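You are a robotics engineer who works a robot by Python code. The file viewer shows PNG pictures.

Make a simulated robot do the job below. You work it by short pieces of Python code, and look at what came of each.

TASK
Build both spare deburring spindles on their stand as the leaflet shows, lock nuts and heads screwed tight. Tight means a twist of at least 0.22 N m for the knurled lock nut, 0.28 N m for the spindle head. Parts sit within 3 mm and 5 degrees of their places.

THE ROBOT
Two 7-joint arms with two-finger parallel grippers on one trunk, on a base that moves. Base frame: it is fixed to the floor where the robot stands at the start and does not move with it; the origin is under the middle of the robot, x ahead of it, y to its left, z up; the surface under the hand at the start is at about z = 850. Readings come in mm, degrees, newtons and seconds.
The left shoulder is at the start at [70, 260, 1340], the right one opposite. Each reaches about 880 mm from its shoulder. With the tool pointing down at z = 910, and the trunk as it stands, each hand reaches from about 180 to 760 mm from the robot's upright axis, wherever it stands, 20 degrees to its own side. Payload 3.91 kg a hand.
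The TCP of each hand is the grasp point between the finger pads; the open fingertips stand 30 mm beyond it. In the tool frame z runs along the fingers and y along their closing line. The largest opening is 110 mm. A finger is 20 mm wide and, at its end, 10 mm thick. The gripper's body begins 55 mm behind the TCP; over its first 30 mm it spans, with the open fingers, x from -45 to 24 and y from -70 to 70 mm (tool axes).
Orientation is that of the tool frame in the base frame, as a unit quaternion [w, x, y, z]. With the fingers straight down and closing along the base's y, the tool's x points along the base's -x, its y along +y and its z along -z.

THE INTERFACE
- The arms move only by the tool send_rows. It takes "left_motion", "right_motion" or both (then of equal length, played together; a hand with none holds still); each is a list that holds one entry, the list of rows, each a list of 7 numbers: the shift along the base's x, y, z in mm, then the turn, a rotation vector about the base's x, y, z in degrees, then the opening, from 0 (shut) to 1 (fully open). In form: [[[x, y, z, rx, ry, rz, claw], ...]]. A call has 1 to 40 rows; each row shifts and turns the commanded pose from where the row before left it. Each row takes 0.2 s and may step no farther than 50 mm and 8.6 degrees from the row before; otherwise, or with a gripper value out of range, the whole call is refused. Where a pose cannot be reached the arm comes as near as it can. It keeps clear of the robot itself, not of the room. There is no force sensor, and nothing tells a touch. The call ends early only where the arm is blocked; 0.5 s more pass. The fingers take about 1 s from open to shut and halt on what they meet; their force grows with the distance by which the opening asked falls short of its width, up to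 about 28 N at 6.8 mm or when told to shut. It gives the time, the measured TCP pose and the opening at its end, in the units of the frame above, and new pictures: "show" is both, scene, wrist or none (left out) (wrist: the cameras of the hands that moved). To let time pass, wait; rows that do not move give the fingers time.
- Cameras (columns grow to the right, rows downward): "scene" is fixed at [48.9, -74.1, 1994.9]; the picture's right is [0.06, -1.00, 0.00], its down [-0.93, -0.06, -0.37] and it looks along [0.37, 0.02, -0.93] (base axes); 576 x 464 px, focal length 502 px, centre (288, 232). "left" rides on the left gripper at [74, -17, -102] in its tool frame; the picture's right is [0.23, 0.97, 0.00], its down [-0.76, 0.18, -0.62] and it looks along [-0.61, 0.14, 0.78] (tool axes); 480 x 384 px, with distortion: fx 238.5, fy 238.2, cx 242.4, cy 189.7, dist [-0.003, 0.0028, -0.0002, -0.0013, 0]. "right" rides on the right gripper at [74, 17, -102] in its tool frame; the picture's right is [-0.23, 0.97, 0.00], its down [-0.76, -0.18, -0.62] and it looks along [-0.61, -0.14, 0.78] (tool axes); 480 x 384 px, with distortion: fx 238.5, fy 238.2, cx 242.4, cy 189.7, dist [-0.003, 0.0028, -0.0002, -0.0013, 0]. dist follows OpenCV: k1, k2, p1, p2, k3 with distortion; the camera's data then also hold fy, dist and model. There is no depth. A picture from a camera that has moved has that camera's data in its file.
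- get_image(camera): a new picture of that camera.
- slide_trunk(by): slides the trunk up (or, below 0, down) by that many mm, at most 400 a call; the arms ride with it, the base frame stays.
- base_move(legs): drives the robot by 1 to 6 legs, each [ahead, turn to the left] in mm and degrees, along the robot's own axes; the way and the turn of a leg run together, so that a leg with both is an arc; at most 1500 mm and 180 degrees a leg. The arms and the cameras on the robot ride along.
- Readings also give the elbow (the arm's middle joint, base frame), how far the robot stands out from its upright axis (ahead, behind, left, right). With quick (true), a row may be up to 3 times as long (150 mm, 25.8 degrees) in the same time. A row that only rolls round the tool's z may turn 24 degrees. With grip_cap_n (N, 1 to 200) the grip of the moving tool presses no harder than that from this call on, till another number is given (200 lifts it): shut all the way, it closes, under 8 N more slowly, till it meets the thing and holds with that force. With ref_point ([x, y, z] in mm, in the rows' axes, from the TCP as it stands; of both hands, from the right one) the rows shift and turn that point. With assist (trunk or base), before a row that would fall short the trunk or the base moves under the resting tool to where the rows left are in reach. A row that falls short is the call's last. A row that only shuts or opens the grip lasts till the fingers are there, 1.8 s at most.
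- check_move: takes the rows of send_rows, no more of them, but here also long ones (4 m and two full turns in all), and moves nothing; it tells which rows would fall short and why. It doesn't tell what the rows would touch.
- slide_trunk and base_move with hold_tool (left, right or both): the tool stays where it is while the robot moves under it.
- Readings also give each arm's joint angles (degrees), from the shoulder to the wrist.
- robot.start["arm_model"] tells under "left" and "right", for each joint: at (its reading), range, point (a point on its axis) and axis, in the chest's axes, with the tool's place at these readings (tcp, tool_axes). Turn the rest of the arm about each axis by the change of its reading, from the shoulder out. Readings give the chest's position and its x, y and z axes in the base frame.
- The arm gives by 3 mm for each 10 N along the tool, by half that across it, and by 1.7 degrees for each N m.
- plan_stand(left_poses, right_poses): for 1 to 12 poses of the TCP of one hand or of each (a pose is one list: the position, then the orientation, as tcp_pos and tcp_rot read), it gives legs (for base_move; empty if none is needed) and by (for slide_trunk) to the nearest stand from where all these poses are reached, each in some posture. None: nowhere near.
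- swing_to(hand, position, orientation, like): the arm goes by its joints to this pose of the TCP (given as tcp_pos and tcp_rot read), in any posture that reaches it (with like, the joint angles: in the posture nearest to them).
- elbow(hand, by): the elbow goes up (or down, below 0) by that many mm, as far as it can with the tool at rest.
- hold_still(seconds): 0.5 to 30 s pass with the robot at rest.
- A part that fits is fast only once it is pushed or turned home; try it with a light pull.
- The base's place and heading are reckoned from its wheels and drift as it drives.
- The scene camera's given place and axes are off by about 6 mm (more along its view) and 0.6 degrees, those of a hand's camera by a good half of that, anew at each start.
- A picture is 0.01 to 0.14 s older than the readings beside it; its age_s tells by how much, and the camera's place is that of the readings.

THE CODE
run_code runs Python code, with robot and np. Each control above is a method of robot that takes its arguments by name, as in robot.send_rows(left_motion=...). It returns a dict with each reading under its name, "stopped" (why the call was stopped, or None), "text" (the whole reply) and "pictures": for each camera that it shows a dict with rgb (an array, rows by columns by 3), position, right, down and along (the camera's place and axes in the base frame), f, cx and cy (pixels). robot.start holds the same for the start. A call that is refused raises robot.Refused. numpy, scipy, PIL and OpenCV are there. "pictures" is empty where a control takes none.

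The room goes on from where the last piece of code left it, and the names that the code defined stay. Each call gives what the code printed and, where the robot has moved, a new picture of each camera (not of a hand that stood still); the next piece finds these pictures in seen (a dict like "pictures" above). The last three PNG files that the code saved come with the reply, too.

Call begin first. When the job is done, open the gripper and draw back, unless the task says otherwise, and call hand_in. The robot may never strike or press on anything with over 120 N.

Request:
begin()

```text
The code runs in /workdir/runs/start0.
clock: 0.0
left_tcp_pos: [583.3, 145.5, 1131.5]
left_tcp_rot: [0.0, 0.0, 1.0, 0.0]
left_finger_gap: 109.8
left_joint angles: [102.7, 15.3, -101.8, 80.7, -83.6, 13.4, 154.9]
left_elbow: [433.2, 330.7, 1414.7]
right_tcp_pos: [474.9, -311.1, 1262.6]
right_tcp_rot: [0.001, 0.001, 1.0, 0.0]
right_finger_gap: 109.8
right_joint angles: [-37.1, 144.7, 44.5, 113.4, -64.5, 33.6, 158.7]
right_elbow: [282.2, -460.9, 1580.9]
trunk travel left (down, up): [-850.0, 90.0]
robot x, y, heading: [-1.5, -0.7, -0.1]
stands out: [633.0, 284.0, 405.0, 541.0]
chest position: [0.3, 0.3, 1339.5]
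chest axes: [[1.0, 0.0, -0.0002], [0.0, 1.0, 0.0001], [0.0002, -0.0001, 1.0]]
at 0 s; pictures: scene, right, left
```

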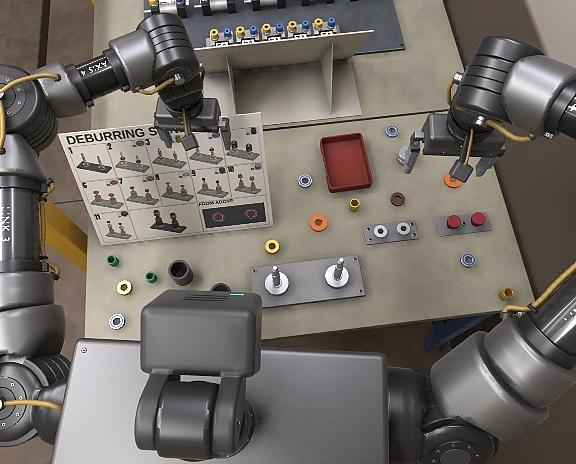

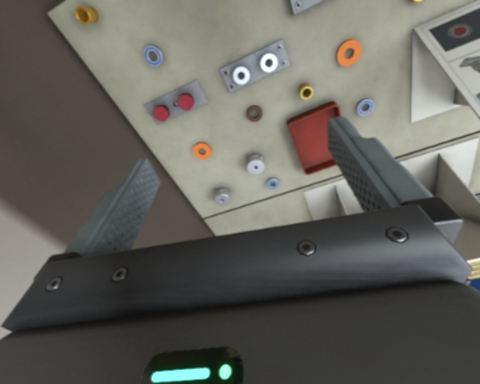

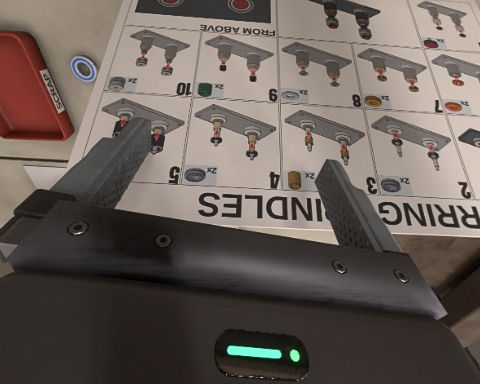

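```python
import cv2, os, time, json
from PIL import Image
from scipy.spatial.transform import Rotation as Rot
print(robot.start.keys())
print(robot.start['pictures'].keys())
for k,v in robot.start['pictures'].items():
    print(k,{a:b for a,b in v.items() if a!='rgb'})
print(robot.start['arm_model'])
def save(img,name,scale=2,box=None,rot=0):
    im=img
    if box is not None:
        im=im[box[1]:box[3],box[0]:box[2]]
    im=cv2.resize(im,None,fx=scale,fy=scale,interpolation=cv2.INTER_CUBIC)
    if rot: im=np.ascontiguousarray(np.rot90(im,rot))
    Image.fromarray(im).save(name)
P=robot.start['pictures']
save(P['scene']['rgb'],'a.png',2.5)
save(P['scene']['rgb'],'b.png',6,(50,105,275,255))
save(P['left']['rgb'],'c.png',3,rot=2)
```

```text
dict_keys(['stopped', 'text', 'clock', 'left_tcp_pos', 'left_tcp_rot', 'left_finger_gap', 'left_joint angles', 'left_elbow', 'right_tcp_pos', 'right_tcp_rot', 'right_finger_gap', 'right_joint angles', 'right_elbow', 'trunk travel left (down, up)', 'robot x, y, heading', 'stands out', 'chest position', 'chest axes', 'pictures', 'arm_model'])
dict_keys(['scene', 'right', 'left'])
scene {'position': array([  48.9,  -74.1, 1994.9]), 'right': array([ 0.0603, -0.9982,  0.    ]), 'down': array([-0.9264, -0.0559, -0.3724]), 'along': array([ 0.3718,  0.0224, -0.9281]), 'f': 502.2, 'cx': 288.0, 'cy': 232.0, 'age_s': 0.048}
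right {'position': array([ 400.4, -293.4, 1364. ]), 'right': array([ 2.281e-01,  9.736e-01, -3.000e-04]), 'down': array([ 0.7612, -0.1782,  0.6236]), 'along': array([ 0.6071, -0.1425, -0.7818]), 'f': 238.5, 'cx': 242.4, 'cy': 189.7, 'fy': 238.2, 'dist': array([-0.003 ,  0.0028, -0.0002, -0.0013,  0.    ]), 'model': 'radial', 'age_s': 0.028}
left {'position': array([ 509. ,  127.1, 1235.5]), 'right': array([-0.2269,  0.974 ,  0.0015]), 'down': array([0.7618, 0.1764, 0.6233]), 'along': array([ 0.6068,  0.1426, -0.7819]), 'f': 238.5, 'cx': 242.4, 'cy': 189.7, 'fy': 238.2, 'dist': array([-0.003 ,  0.0028, -0.0002, -0.0013,  0.    ]), 'model': 'radial', 'age_s': 0.052}
{'left': {'at': [102.67, 15.34, -101.85, 80.72, -83.65, 13.42, 154.86], 'range': [[-66.0, 170.0], [-23.0, 147.0], [-147.0, 147.0], [2.0, 144.0], [-84.0, 84.0], [-115.0, 115.0], [-172.0, 172.0]], 'point': [[69.7, 187.9, 0.1], [69.7, 260.3, 0.1], [176.5, 290.3, 24.1], [435.0, 331.1, 75.7], [565.7, 137.6, 58.0], [582.0, 145.2, -17.4], [582.0, 145.2, -72.4]], 'axis': [[0.0, -1.0, 0.0001], [-0.2196, 0.0001, 0.9756], [-0.9409, -0.2645, -0.2118], [0.1619, 0.198, -0.9667], [-0.8806, -0.4132, -0.2321], [-0.4247, 0.9053, -0.0002], [-0.0002, 0.0001, 1.0]], 'slides': [False, False, False, False, False, False, False], 'tcp': [582.0, 145.2, -207.4], 'tool_axes': [[-1.0, 0.0001, -0.0002], [0.0001, 1.0, -0.0001], [0.0002, -0.0001, -1.0]]}, 'right': {'at': [-37.11, 144.71, 44.46, 113.4, -64.55, 33.64, 158.67], 'range': [[-66.0, 170.0], [-23.0, 147.0], [-147.0, 147.0], [2.0, 144.0], [-84.0, 84.0], [-115.0, 115.0], [-172.0, 172.0]], 'point': [[69.7, -187.7, 0.1], [69.7, -260.0, 0.1], [125.6, -325.6, 74.0], [281.3, -460.9, 243.1], [433.2, -295.3, 177.4], [473.2, -311.0, 112.9], [473.3, -311.0, 57.9]], 'axis': [[0.0, -1.0, 0.0001],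 [-0.7976, 0.0, 0.6032], [0.4923, -0.5777, 0.6511], [-0.31, 0.5826, 0.7513], [0.7748, -0.3032, 0.5548], [0.3643, 0.9313, 0.0002], [0.0009, -0.0002, -1.0]], 'slides': [False, False, False, False, False, False, False], 'tcp': [473.4, -311.0, -77.1], 'tool_axes': [[-1.0, 0.0006, -0.0009], [0.0006, 1.0, -0.0002], [0.0009, -0.0002, -1.0]]}}
at 0 s; pictures: a.png, b.png, c.png
```

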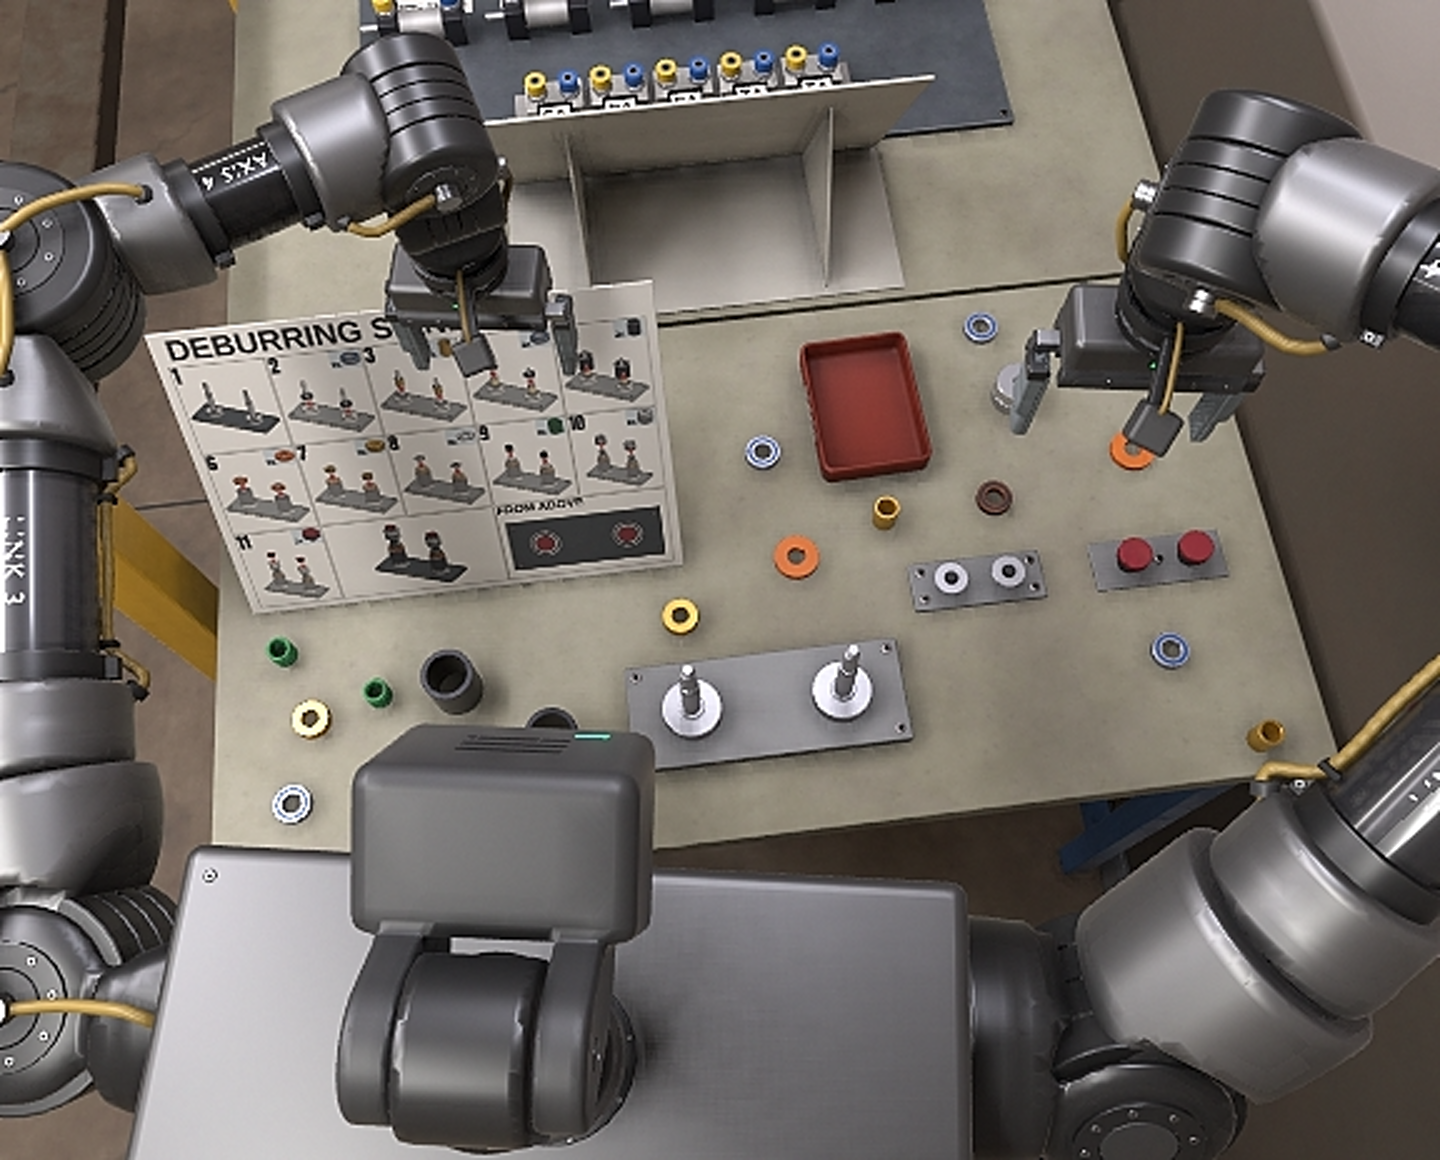

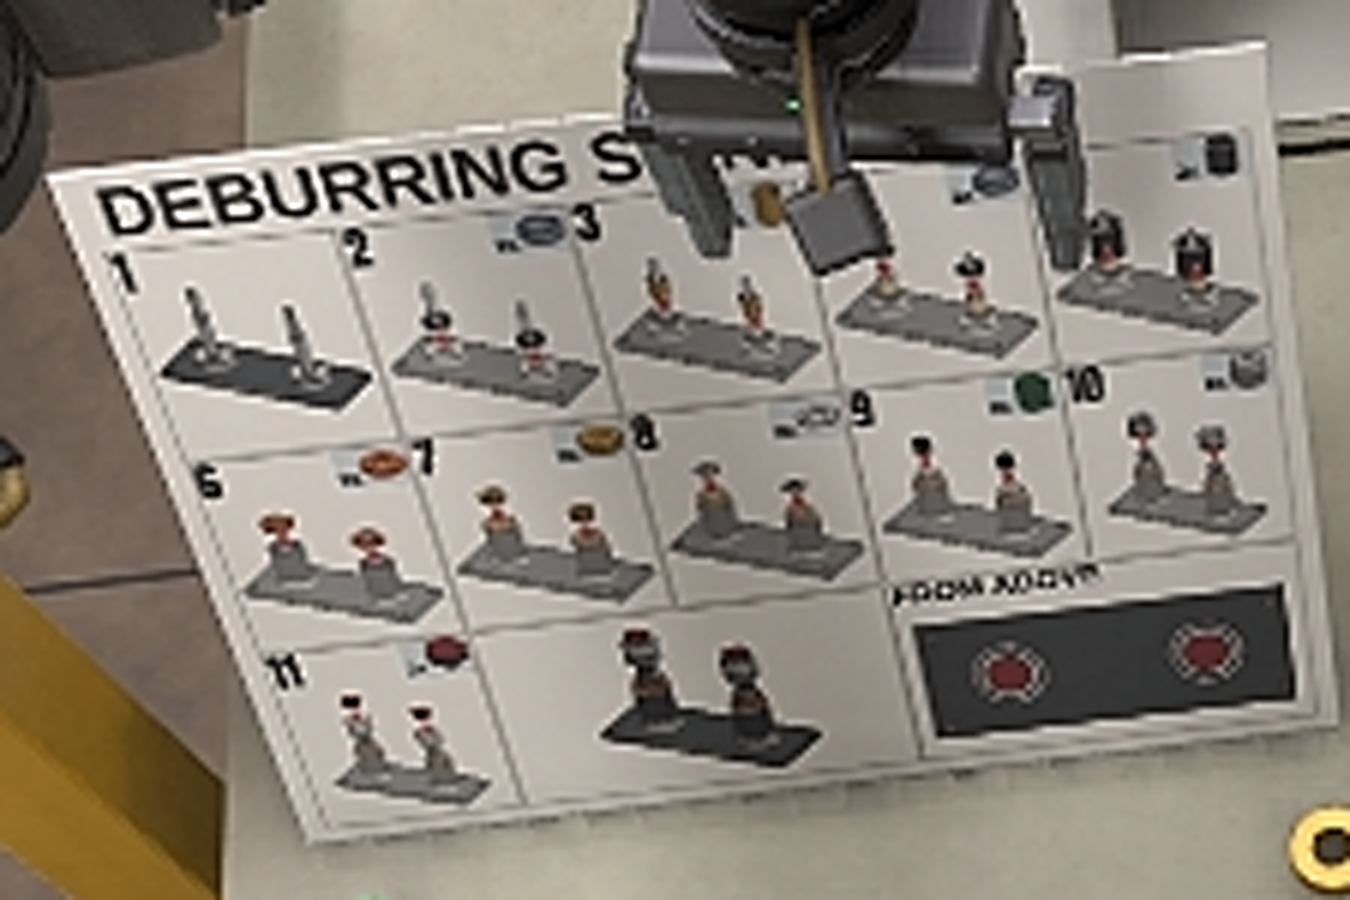

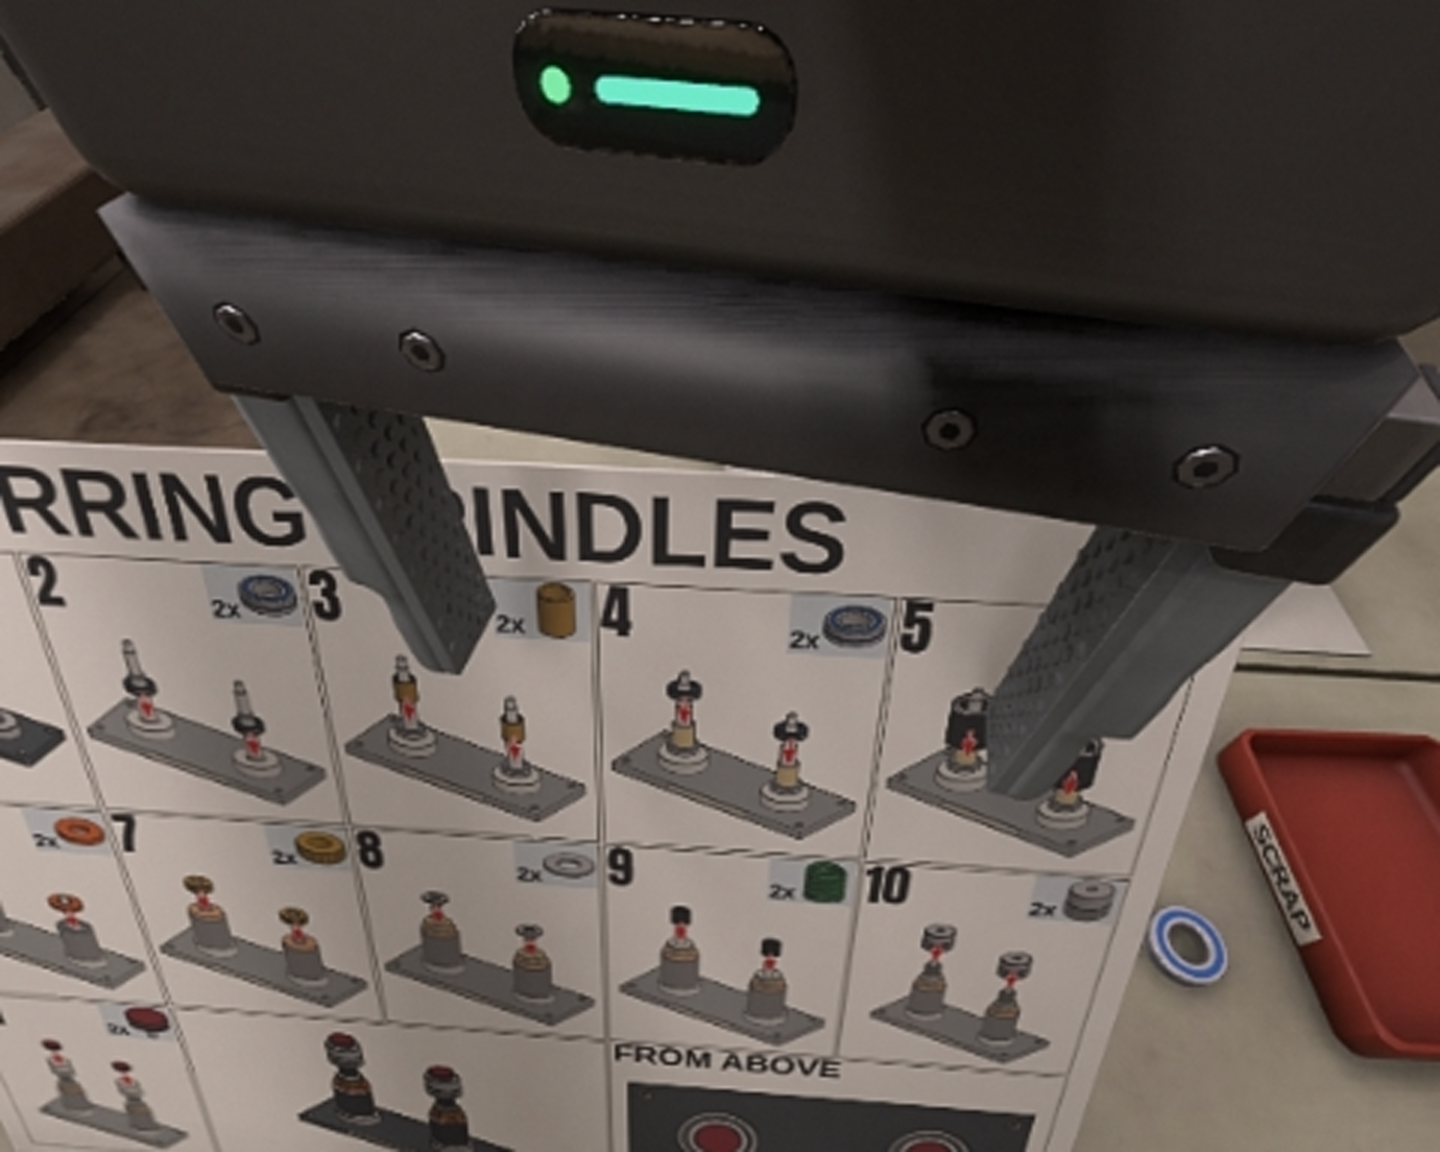

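```python
def ray(pic,u,v):
    fx=pic['f']; fy=pic.get('fy',fx)
    x=(u-pic['cx'])/fx; y=(v-pic['cy'])/fy
    if 'dist' in pic:
        K=np.array([[fx,0,pic['cx']],[0,fy,pic['cy']],[0,0,1]])
        x,y=cv2.undistortPoints(np.array([[[u,v]]],float),K,np.array(pic['dist'],float))[0,0]
    d=np.array(pic['along'])+x*np.array(pic['right'])+y*np.array(pic['down'])
    return np.array(pic['position'],float),d/np.linalg.norm(d)
def onz(pic,u,v,z):
    o,d=ray(pic,u,v); return o+d*(z-o[2])/d[2]
def proj(pic,X):
    X=np.atleast_2d(np.array(X,float))-pic['position']
    c=np.stack([X@pic['right'],X@pic['down'],X@pic['along']],1)
    x=c[:,0]/c[:,2]; y=c[:,1]/c[:,2]
    if 'dist' in pic:
        k1,k2,p1,p2,k3=pic['dist']; r2=x*x+y*y
        k=1+k1*r2+k2*r2*r2+k3*r2**3
        x,y=x*k+2*p1*x*y+p2*(r2+2*x*x), y*k+p1*(r2+2*y*y)+2*p2*x*y
    return np.stack([x*pic['f']+pic['cx'],y*pic.get('fy',pic['f'])+pic['cy']],1)
def tri(rays):
    A=np.zeros((3,3));b=np.zeros(3)
    for o,d in rays:
        M=np.eye(3)-np.outer(d,d);A+=M;b+=M@o
    X=np.linalg.solve(A,b)
    return X,[float(np.linalg.norm(np.cross(X-o,d))) for o,d in rays]
np.set_printoptions(precision=2,suppress=True,linewidth=160)
S=P['scene']
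items={'shaftL':(692,708),'shaftR':(842,690),'nutA':(680,616),'nutB':(310,719),'orangeA':(796,556),'orangeB':(1132,452),'bearA':(762,452),'bearB':(981,326),'bearC':(1170,650),'bearD':(292,804),'spA':(886,512),'spB':(1267,736),'brown':(993,497),'wA':(951,577),'wB':(1008,572),'capA':(1134,553),'capB':(1196,548),'grA':(282,652),'grB':(377,693),'housA':(452,680),'housB':(552,730),'headA':(1012,392),'leafBL':(253,613),'leafBR':(683,565)}
for k,(u,v) in items.items(): print(k,onz(S,u/2.5,v/2.5,855))
L=P['left']
# leaflet top right corner
for (su,sv),(lu,lv) in [((651,281),(1440-1240,1152-545)),((545,543),(1440-717,1152-1142)),((553,426),(1440-823,1152-882)),((375,446),(1440-320,1152-848))]:
    print(tri([ray(S,su/2.5,sv/2.5),ray(L,lu/3,lv/3)]))
```

```text
shaftL [374.57 -28.13 855.  ]
shaftR [ 400.69 -168.42  855.  ]
nutA [465.77 -10.23 855.  ]
nutB [342.36 328.3  855.  ]
orangeA [ 535.51 -119.84  855.  ]
orangeB [ 671.31 -457.6   855.  ]
bearA [648.56 -80.88 855.  ]
bearB [ 813.18 -306.42  855.  ]
bearC [ 459.47 -480.74  855.  ]
bearD [262.04 330.16 855.  ]
spA [ 588.7  -207.88  855.  ]
spB [ 379.93 -564.8   855.  ]
brown [ 611.8  -315.02  855.  ]
wA [ 522.35 -272.19  855.  ]
wB [ 531.02 -328.03  855.  ]
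capA [ 558.84 -452.65  855.  ]
capB [ 567.94 -514.15  855.  ]
grA [406.24 367.03 855.  ]
grB [371.26 269.75 855.  ]
housA [388.27 200.86 855.  ]
housB [345.48 100.87 855.  ]
headA [ 734.33 -337.26  855.  ]
leafBL [443.93 402.61 855.  ]
leafBR [519.21  -9.33 855.  ]
(array([ 672.49,   20.14, 1094.22]), [7.405549765488994, 7.405549765488664])
(array([513.48, 123.76, 901.08]), [3.5211567792774026, 3.5211567792773337])
(array([ 580.86,  108.18, 1008.51]), [1.9675426502739906, 1.967542650274129])
(array([ 552.26,  261.68, 1011.75]), [0.9824342179065114, 0.982434217906279])
at 0 s; pictures: none, as the robot has not moved
```

```python
ST={'r':robot.start}
GR={'left':1.0,'right':1.0}
def q2R(q): return Rot.from_quat([q[1],q[2],q[3],q[0]]).as_matrix()
def R2q(R):
    x,y,z,w=Rot.from_matrix(R).as_quat(); return [float(w),float(x),float(y),float(z)]
def pose(h,r=None):
    r=r or ST['r']; return np.array(r[h+'_tcp_pos'],float),q2R(r[h+'_tcp_rot'])
def Rz(a): return Rot.from_euler('z',a,degrees=True).as_matrix()
def Ry(a): return Rot.from_euler('y',a,degrees=True).as_matrix()
def Rx(a): return Rot.from_euler('x',a,degrees=True).as_matrix()
R0=np.diag([-1.,1,-1])
def down(yaw=0,tilt=0): return Rz(yaw)@Ry(-tilt)@R0   # tilt>0: fingers lean forward
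def upd(r):
    if 'left_tcp_pos' in r: ST['r']=r
    if r.get('stopped'): print('STOPPED:',r['stopped'])
    return r
def mkrows(p0,Ra,p1,Rb,g,step=40,astep=8):
    dp=np.array(p1,float)-p0; rv=Rot.from_matrix(Rb@Ra.T).as_rotvec(degrees=True)
    n=int(max(1,np.ceil(np.linalg.norm(dp)/step),np.ceil(np.linalg.norm(rv)/astep)))
    return [[*map(float,dp/n),*map(float,rv/n),float(g)] for i in range(n)]
def send(h,rows,**kw):
    r=None
    for i in range(0,len(rows),40):
        r=upd(robot.send_rows(**{h+'_motion':[rows[i:i+40]]},**kw))
        GR[h]=rows[min(len(rows),i+40)-1][6]
        if r.get('stopped'): break
    return r
def move(h,p=None,R=None,g=None,step=40,astep=8,**kw):
    p0,Ra=pose(h)
    if p is None: p=p0
    if R is None: R=Ra
    if g is None: g=GR[h]
    return send(h,mkrows(p0,Ra,p,R,g,step,astep),**kw)
def chk(h,p,R):
    p0,Ra=pose(h)
    r=robot.check_move(**{h+'_motion':[mkrows(p0,Ra,p,R,GR[h])[:40]]})
    print(r['text'])
def stat(h):
    p,R=pose(h); print(h,p,'z',R[:,2].round(3),'yaw %.1f'%np.degrees(np.arctan2(-R[1,0],-R[0,0])),'gap',ST['r'][h+'_finger_gap'],'J',ST['r'][h+'_joint angles'],'elb',ST['r'][h+'_elbow'],'chest z',ST['r']['chest position'][2])
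def snap(h):
    r=robot.get_image(camera=h); pic=r['pictures'][h]
    if h!='scene':
        rr=r if 'left_tcp_pos' in r else ST['r']
        pic['tcp'],pic['Rt']=pose(h,rr); pic['gap']=rr[h+'_finger_gap']; pic['hand']=h
    return pic
r=robot.get_image(camera='left'); print(r.keys()); print(r['text'])
LB=np.array([443.9,402.6,855]); Lr=np.array([0.18,-0.984,0]); Lu=np.array([0.537,0.098,0.838]); Ln=np.cross(Lr,Lu); print(Ln)
Rl=down(10,35)
tgt=LB+Lr*210+Lu*170+Ln*110
print(tgt); chk('left',tgt,Rl)
```

```text
dict_keys(['stopped', 'text', 'taken', 'pictures'])
taken
[-0.82 -0.15  0.55]
[ 482.28  196.03 1057.53]
left hand would fall short: row 2, 3, 4, 5 (row 2: joint 5, 7 at its end (1 is at the shoulder); short by 10.0 mm and 3.0 degrees; another posture of the arm reaches the last pose; with assist the robot looks for a place from which the rows are in reach)
at 0 s; pictures: scene
```

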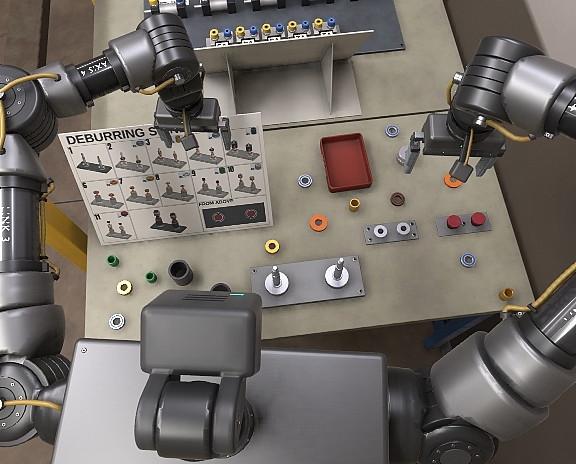

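```python
from scipy.optimize import least_squares
AM=robot.start['arm_model']
def fk(h,q,chest=None,full=False):
    m=AM[h]; R=np.eye(3); t=np.zeros(3); pts=[]
    for i in range(7):
        a=np.array(m['axis'][i]); a=a/np.linalg.norm(a); p=np.array(m['point'][i])
        pts.append(R@p+t)
        Ri=Rot.from_rotvec(a*np.radians(q[i]-m['at'][i])).as_matrix()
        t=t+R@(p-Ri@p); R=R@Ri
    c=np.array(chest if chest is not None else ST['r']['chest position']); A=np.array(ST['r']['chest axes']).T
    P_=c+A@(R@np.array(m['tcp'])+t); Rt=A@R@np.array(m['tool_axes']).T
    if full: return P_,Rt,[c+A@x for x in pts]
    return P_,Rt
def ik(h,p,R,q0,chest=None,w=0.02):
    rg=np.array(AM[h]['range']); q0=np.clip(q0,rg[:,0]+1,rg[:,1]-1); mid=rg.mean(1); hw=(rg[:,1]-rg[:,0])/2
    def f(q):
        a,B=fk(h,q,chest)
        return np.r_[a-p,3*Rot.from_matrix(B@R.T).as_rotvec(degrees=True),w*30*((q-mid)/hw)**3]
    s=least_squares(f,q0,bounds=(rg[:,0],rg[:,1]))
    return s.x,np.linalg.norm(s.fun[:6])
def iks(h,p,R,n=12,chest=None):
    rg=np.array(AM[h]['range']); rs=np.random.RandomState(0); out=[]
    for i in range(n):
        q,e=ik(h,np.array(p,float),R,rs.uniform(rg[:,0],rg[:,1]),chest)
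        if e<1 and not any(np.abs(q-o).max()<15 for o in out): out.append(q)
    for q in out:
        print('   ',q.round(0),'margin %.0f'%np.minimum(q-rg[:,0],rg[:,1]-q).min(),'elbow',fk(h,q,chest,True)[2][3].round(0))
    return out
for h in ['left','right']: print(fk(h,ST['r'][h+'_joint angles']))
print('leaflet'); iks('left',tgt,Rl)
for h,p in [('left',[375,-28,950]),('left',[400,-168,950]),('right',[375,-28,950]),('right',[400,-168,950])]:
    for yaw in [0,90,180,-90]:
        print(h,p,yaw); iks(h,p,down(yaw),6)
```

```text
(array([ 582.55,  144.79, 1132.48]), array([[-1.,  0.,  0.],
       [ 0.,  1., -0.],
       [-0., -0., -1.]]))
(array([ 473.95, -310.37, 1262.48]), array([[-1.,  0.,  0.],
       [ 0.,  1.,  0.],
       [-0.,  0., -1.]]))
leaflet
    [ 110.   10. -134.  132.  -68.  -39. -140.] margin 12 elbow [ 431.  304. 1448.]
    [  29.   26.  -49.  132.   22. -115.   40.] margin 0 elbow [ 259.  405. 1043.]
left [375, -28, 950] 0
    [  91.  -10. -119.  103.  -61.   -5. -158.] margin 13 elbow [ 438.  166. 1332.]
left [375, -28, 950] 90
    [  89.   -9. -116.  103.  -65.   -6.  -69.] margin 14 elbow [ 439.  172. 1320.]
left [375, -28, 950] 180
    [  89.   -9. -116.  103.  -65.   -6.   21.] margin 14 elbow [ 439.  172. 1320.]
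left [375, -28, 950] -90
    [  89.   -9. -116.  103.  -65.   -7.  110.] margin 14 elbow [ 439.  173. 1318.]
left [400, -168, 950] 0
left [400, -168, 950] 90
left [400, -168, 950] 180
left [400, -168, 950] -90
right [375, -28, 950] 0
    [  92.   -3. -121.  111.  -60.   -9. -159.] margin 13 elbow [ 447. -216. 1335.]
right [375, -28, 950] 90
    [  90.   -1. -118.  111.  -64.  -10.  110.] margin 20 elbow [ 448. -223. 1323.]
right [375, -28, 950] 180
    [  90.   -2. -118.  111.  -63.  -10.   20.] margin 21 elbow [ 448. -222. 1324.]
right [375, -28, 950] -90
    [  90.   -2. -118.  111.  -63.  -10.  -70.] margin 21 elbow [ 448. -222. 1325.]
right [400, -168, 950] 0
    [ 101.   12. -140.  121.  -42.  -12. -172.] margin 0 elbow [ 441. -320. 1390.]
right [400, -168, 950] 90
    [  90.   21. -120.  120.  -63.  -14.   95.] margin 21 elbow [ 432. -373. 1325.]
right [400, -168, 950] 180
    [  90.   21. -120.  120.  -63.  -14.    5.] margin 21 elbow [ 432. -373. 1325.]
right [400, -168, 950] -90
    [  90.   21. -121.  120.  -63.  -14.  -85.] margin 21 elbow [ 432. -372. 1325.]
at 0 s; pictures: none, as the robot has not moved
```

```python
CAM={'left':dict(p=np.array([74,-17,-102.])),'right':dict(p=np.array([74,17,-102.]))}
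for h in CAM:
    p,R=pose(h,robot.start); pic=robot.start['pictures'][h]
    print(h,R.T@(pic['position']-p),[(R.T@pic[k]).round(4) for k in ('right','down','along')])
def leafR(roll,tilt): return Rz(10)@Ry(-tilt)@Rz(roll)@R0
for roll in [-30,-60,-90]:
  for tilt in [25,40]:
    R=leafR(roll,tilt); t=LB+Lr*210+Lu*170+Ln*110
    print(roll,tilt); chk('left',t,R); print(ik('left',t,R,ST['r']['left_joint angles']))
```

```text
left [  74.3  -18.4 -104. ] [array([ 0.23,  0.97, -0.  ]), array([-0.76,  0.18, -0.62]), array([-0.61,  0.14,  0.78])]
right [  74.33   17.55 -101.55] [array([-0.23,  0.97,  0.  ]), array([-0.76, -0.18, -0.62]), array([-0.61, -0.14,  0.78])]
-30 25
left hand would fall short: row 4 (row 4: joint 5, 7 at its end (1 is at the shoulder); short by 8.0 mm and 2.0 degrees; the last pose is in reach with the trunk moved by 50.0 mm; with assist the robot looks for a place from which the rows are in reach)
(array([  96.01,   25.68, -106.91,  127.21,  -84.  ,  -27.18,  172.  ]), np.float64(3.073201774071782))
-30 40
left hand would fall short: row 4, 5, 6 (row 4: joint 5, 7 at its end (1 is at the shoulder); short by 15.0 mm and 5.0 degrees; another posture of the arm reaches the last pose; with assist the robot looks for a place from which the rows are in reach)
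(array([  93.85,   27.37, -109.79,  131.55,  -84.  ,  -43.8 ,  172.  ]), np.float64(27.28848855779783))
-60 25
every row is in reach
(array([ 108.56,   18.9 , -126.48,  128.04,  -65.92,  -26.33,  145.07]), np.float64(0.004012483340795457))
-60 40
every row is in reach
(array([ 110.37,    3.01, -139.98,  133.95,  -70.2 ,  -44.09,  170.56]), np.float64(0.012265137272061107))
-90 25
every row is in reach
(array([ 108.7 ,   18.8 , -126.71,  128.05,  -65.68,  -26.32,  115.09]), np.float64(0.0028365875283640502))
-90 40
every row is in reach
(array([ 110.28,    3.1 , -139.84,  133.95,  -70.39,  -44.09,  140.57]), np.float64(0.008369919873627691))
at 0 s; pictures: scene
```

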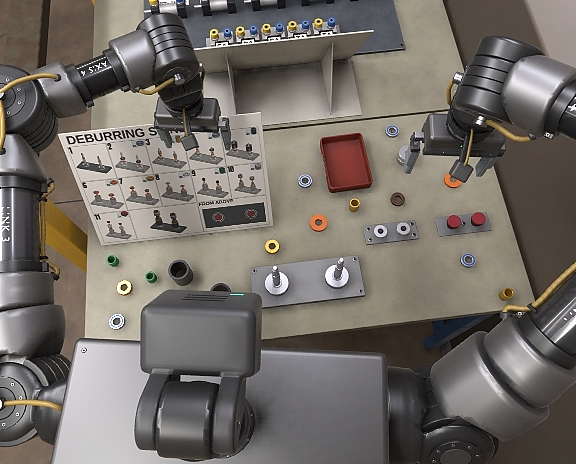

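```python
def rect(pic,O,ex,ey,w,hh,s=4):
    xs=np.arange(int(w*s))/s; ys=np.arange(int(hh*s))/s
    X=O[None,None]+xs[None,:,None]*ex+ys[:,None,None]*ey
    uv=proj(pic,X.reshape(-1,3)).reshape(len(ys),len(xs),2).astype(np.float32)
    return cv2.remap(pic['rgb'],uv[...,0],uv[...,1],cv2.INTER_CUBIC)
move('left',[520,170,1140])
R=leafR(-75,35)
move('left',LB+Lr*210+Lu*170+Ln*120,R); stat('left')
pic=snap('left'); LP=[pic]
Image.fromarray(rect(pic,LB+Lu*300-Lr*10,Lr,-Lu,440,310,3.2)).save('a.png')
```

```text
left [ 475.9  194.  1064.1] z [ 0.56  0.1  -0.82] yaw -67.6 gap 109.8 J [109.0, 10.9, -130.5, 134.4, -73.7, -37.7, 147.9] elb [433.2, 306.6, 1441.9] chest z 1338.5
at 4 s; pictures: scene, left, a.png
```

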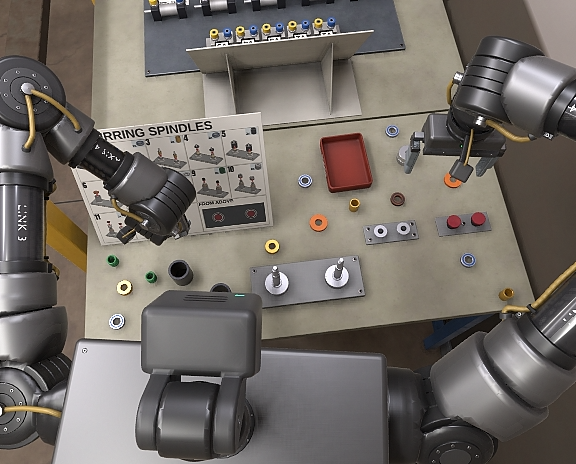

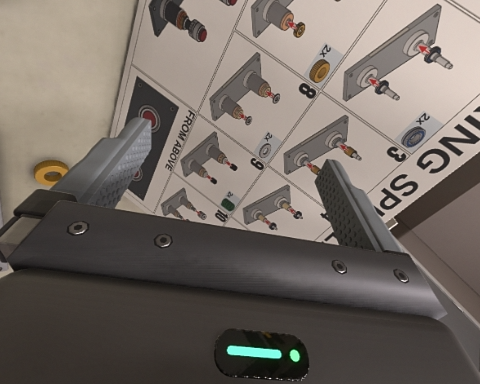

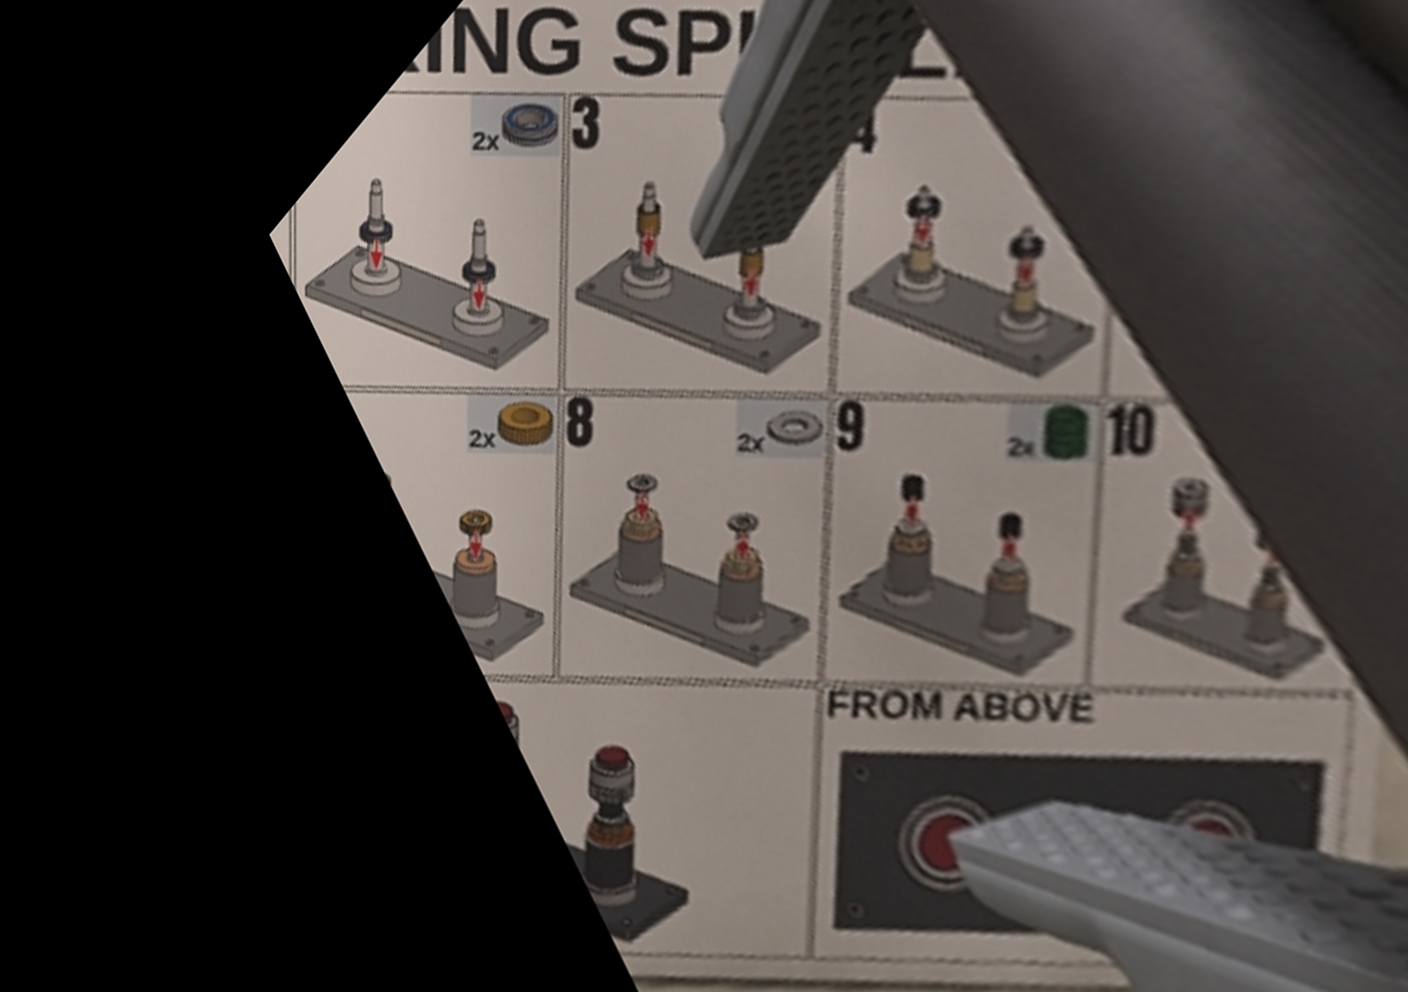

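```python
def clear_leaf(p,R):
    pts=[[x,y,30] for x in(-10,10) for y in(-66,66)]+[[x,y,-55] for x in(-45,24) for y in(-75,75)]+[[95,-17,-95]]
    return min(((p+R@np.array(q))-LB)@Ln for q in pts)
R=leafR(-75,35)
for nm,(a,b) in zip('abc',[(120,200),(120,120),(330,200)]):
    t=LB+Lr*a+Lu*b+Ln*105; print(t,clear_leaf(t,R))
    move('left',t,R); stat('left')
    pic=snap('left'); LP.append(pic)
    Image.fromarray(rect(pic,LB+Lu*(b+70)+Lr*(a-140),Lr,-Lu,260,220,5)).save(nm+'.png')
```

```text
[ 486.32  288.28 1079.94] 52.4337677923528
left [ 485.2  289.3 1078.4] z [ 0.57  0.1  -0.82] yaw -67.6 gap 109.8 J [110.8, 33.9, -131.3, 135.8, -67.4, -41.6, 122.9] elb [383.8, 453.0, 1438.7] chest z 1341.3
[ 443.36  280.44 1012.9 ] 52.43376779235265
left [ 443.6  277.7 1014.6] z [ 0.56  0.09 -0.82] yaw -67.6 gap 109.8 J [101.2, 25.7, -137.5, 138.4, -70.9, -54.2, 138.1] elb [419.5, 404.3, 1384.3] chest z 1338.2
[ 524.12   81.64 1079.94] 52.433767792352945
left [ 525.1   82.5 1079.9] z [ 0.56  0.1  -0.82] yaw -67.5 gap 109.8 J [108.8, -0.6, -122.5, 115.5, -72.6, -25.2, 140.6] elb [429.5, 229.6, 1444.8] chest z 1339.4
at 9 s; pictures: scene, left, a.png, b.png, c.png
```

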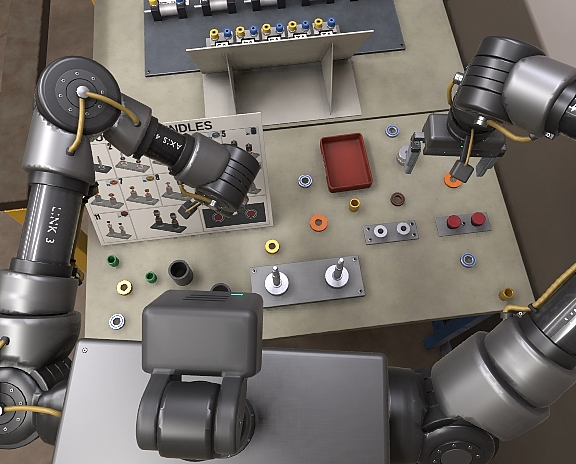

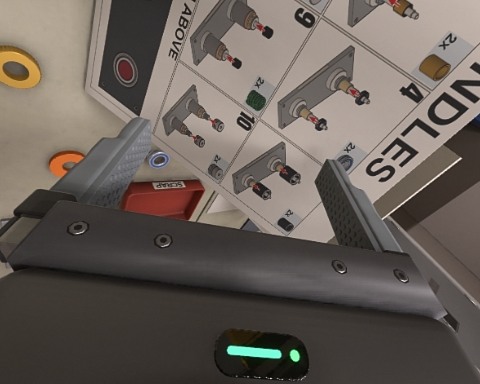

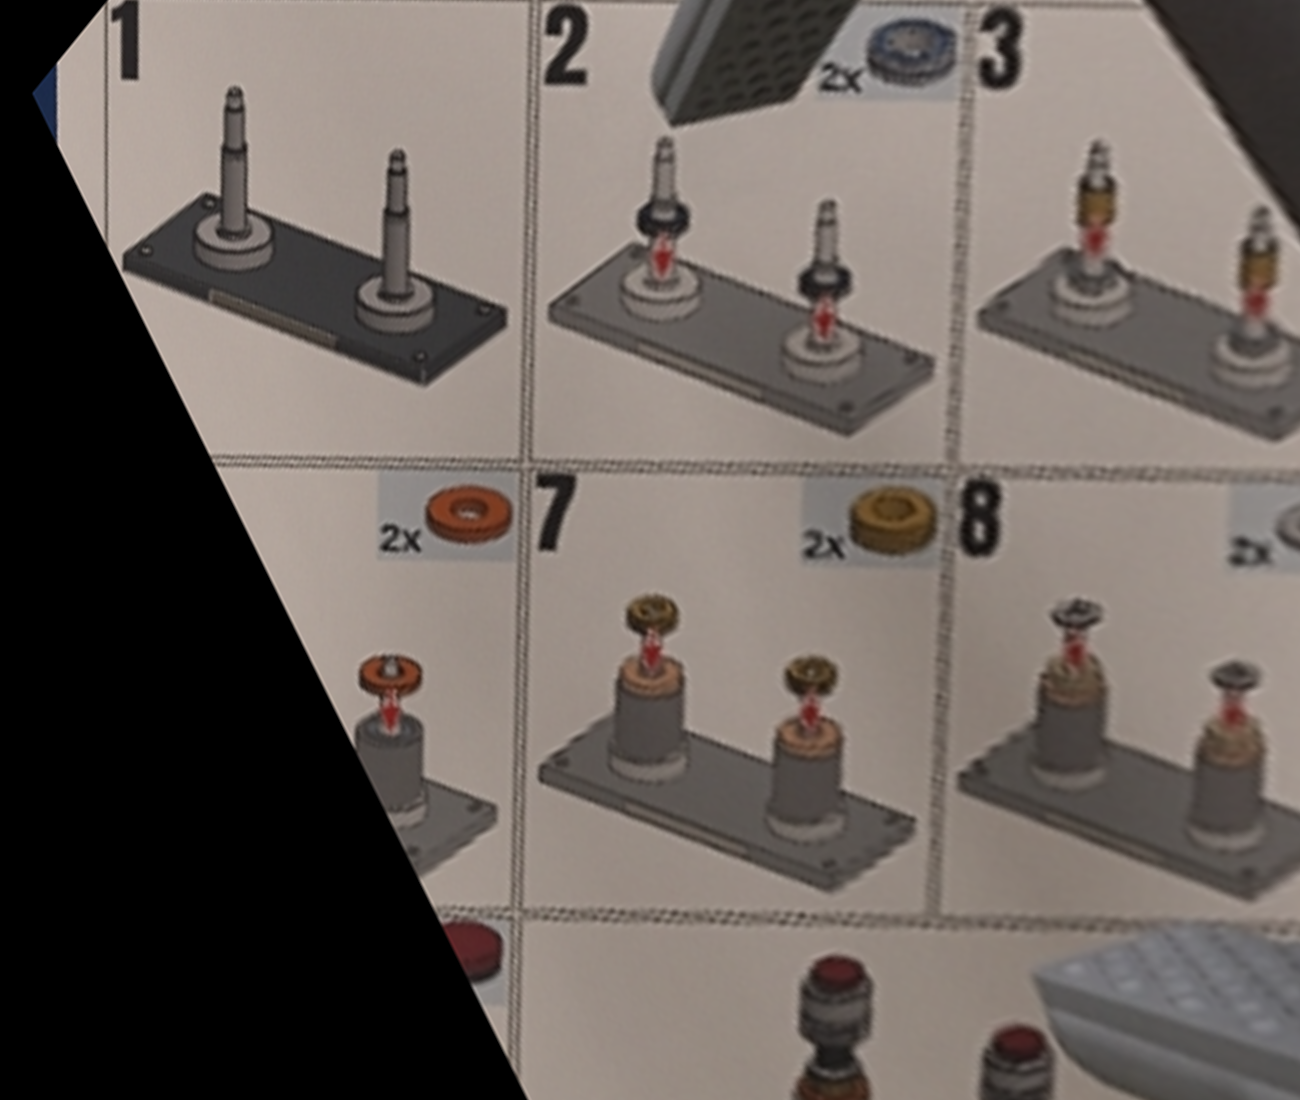

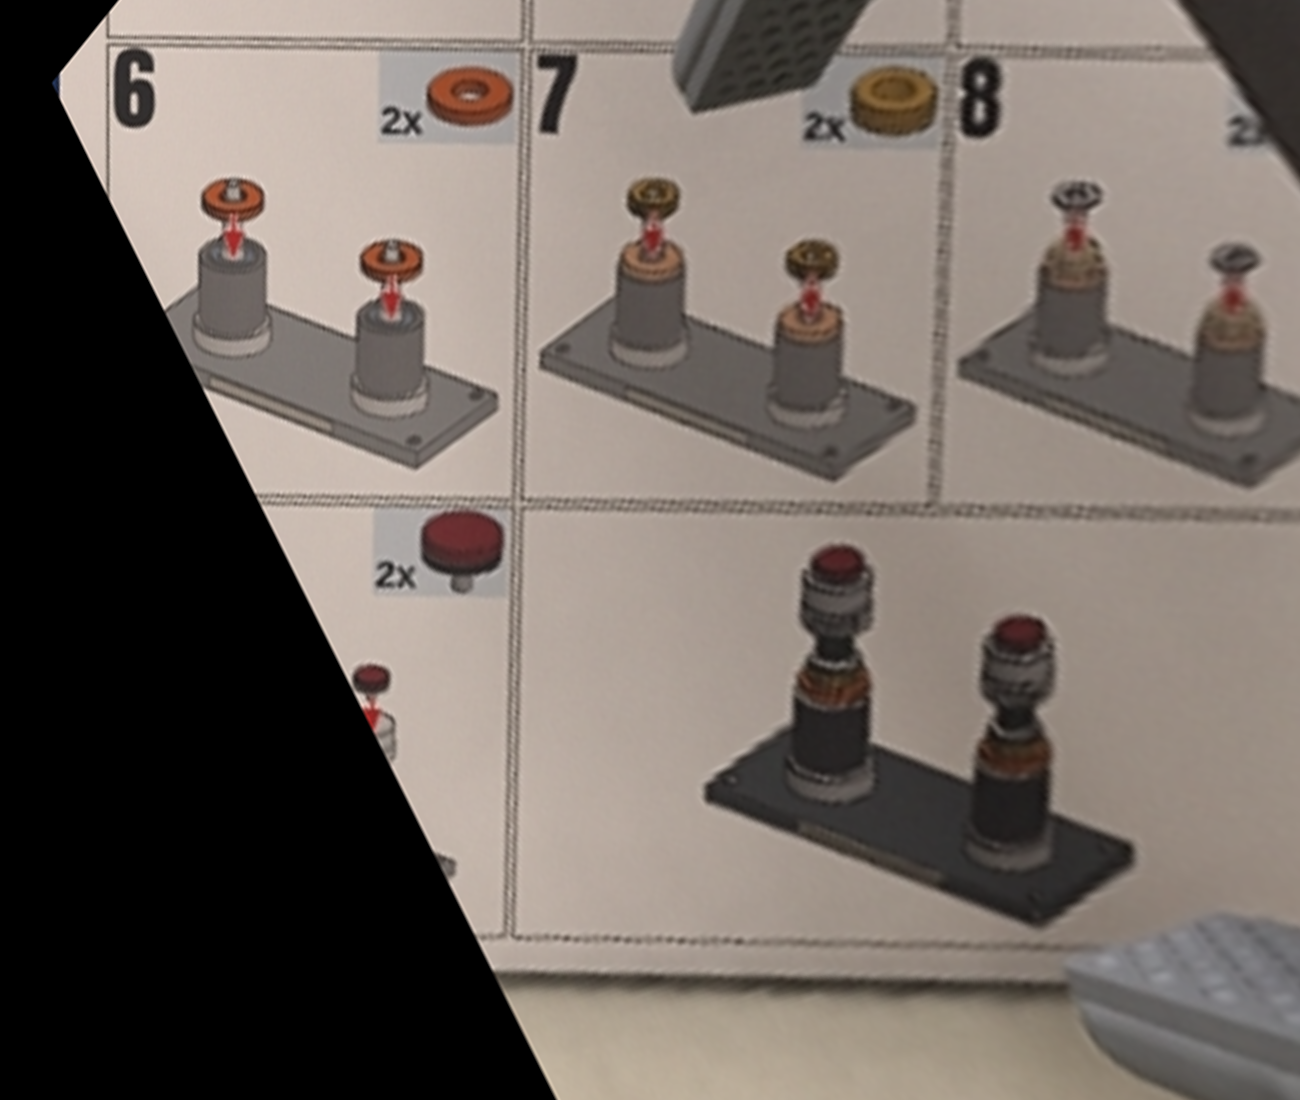

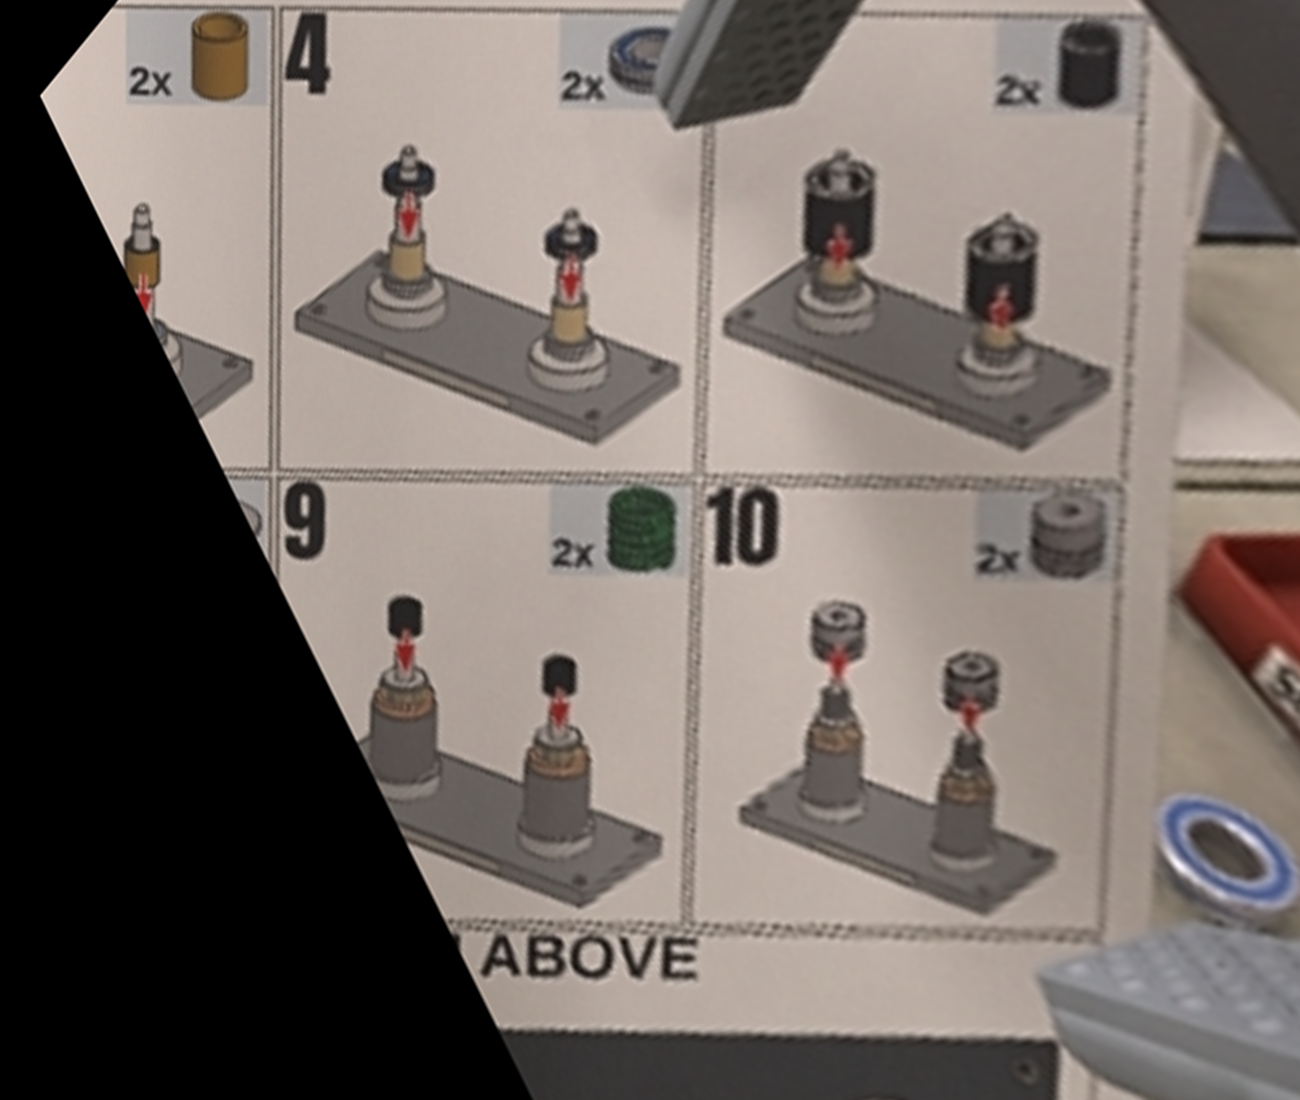

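```python
for p in ([470,-311,1200],[470,-311,1100],[734,-337,880],[813,-306,880],[790,-400,880],[380,-565,880],[671,-458,880],[345,101,900],[400,-168,1050],[375,-28,1050]):
    print(p); iks('right',p,down(180),10)
for pic in LP:
    print(pic['Rt'].T@(pic['position']-pic['tcp']),[(pic['Rt'].T@pic[k]).round(4).tolist() for k in ('right','down','along')])
print(ST['r']['text'])
```

```text
[470, -311, 1200]
    [-44. 143.  44. 117. -61.  25. -18.] margin 4 elbow [ 305. -471. 1550.]
    [ 131.   40. -126.  117.  -69.   23.  -19.] margin 15 elbow [ 313. -486. 1524.]
    [137. -21. 138. 118.  47.  27.   1.] margin 2 elbow [ 332. -145. 1588.]
[470, -311, 1100]
    [-57. 143.  41. 118. -55.  11. -17.] margin 4 elbow [ 346. -471. 1491.]
    [ 115.   42. -124.  117.  -67.    9.  -19.] margin 17 elbow [ 347. -495. 1450.]
    [124. -20. 140. 118.  44.  13.   1.] margin 3 elbow [ 384. -150. 1521.]
[734, -337, 880]
[813, -306, 880]
[790, -400, 880]
[380, -565, 880]
    [ 59.  74. -91.  91. -59.  -9. -75.] margin 25 elbow [ 187. -615. 1268.]
    [   8.   17.   30.   94.   28. -113.  121.] margin 2 elbow [ 147. -387.  990.]
    [ 81.  13. 122.  90.  60.  -9. -13.] margin 24 elbow [ 426. -369. 1266.]
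[671, -458, 880]
    [ 58.  14.  12.  17.  12. -76. 150.] margin 15 elbow [ 397. -358. 1174.]
[345, 101, 900]
    [  78.  -20. -114.   87.  -69.  -10.   17.] margin 3 elbow [ 406. -107. 1253.]
    [  14.  -15.  -54.   94.    7. -114. -131.] margin 1 elbow [ 173. -139.  995.]
[400, -168, 1050]
    [ 106.   21. -120.  129.  -62.   -2.   13.] margin 15 elbow [ 421. -374. 1427.]
[375, -28, 1050]
    [ 106.   -1. -115.  120.  -61.    2.   28.] margin 22 elbow [ 436. -225. 1429.]
[  74.97  -17.54 -100.88] [[0.2255, 0.9742, -0.0013], [-0.7613, 0.1754, -0.6241], [-0.6079, 0.1417, 0.7813]]
[  74.89  -16.93 -101.76] [[0.2271, 0.9738, 0.0019], [-0.759, 0.1783, -0.6263], [-0.6102, 0.1408, 0.7797]]
[  74.35  -16.6  -102.02] [[0.2268, 0.9738, -0.0001], [-0.7615, 0.1772, -0.6235], [-0.6073, 0.1415, 0.7818]]
[  74.14  -18.56 -101.02] [[0.2263, 0.9741, 0.0008], [-0.7613, 0.1772, -0.6237], [-0.6077, 0.1405, 0.7816]]
clock: 8.8
left_tcp_pos: [525.1, 82.5, 1079.9]
left_tcp_rot: [0.221, 0.512, 0.805, 0.203]
left_finger_gap: 109.8
left_joint angles: [108.8, -0.6, -122.5, 115.5, -72.6, -25.2, 140.6]
left_elbow: [429.5, 229.6, 1444.8]
right_tcp_pos: [473.2, -312.6, 1262.7]
right_tcp_rot: [0.001, 0.001, 1.0, 0.0]
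right_finger_gap: 109.8
right_joint angles: [-37.1, 144.7, 44.5, 113.4, -64.6, 33.7, 158.7]
right_elbow: [279.6, -460.5, 1583.6]
left joints allow a turn about the tool's z of: [320.0, -30.0]
trunk travel left (down, up): [-850.0, 90.0]
robot x, y, heading: [-1.5, -0.7, -0.1]
stands out: [592.0, 284.0, 327.0, 542.0]
chest position: [-0.5, -0.7, 1339.4]
chest axes: [[1.0, 0.0, -0.0002], [0.0, 1.0, 0.0005], [0.0002, -0.0005, 1.0]]
at 9 s; pictures: none, as the robot has not moved
```

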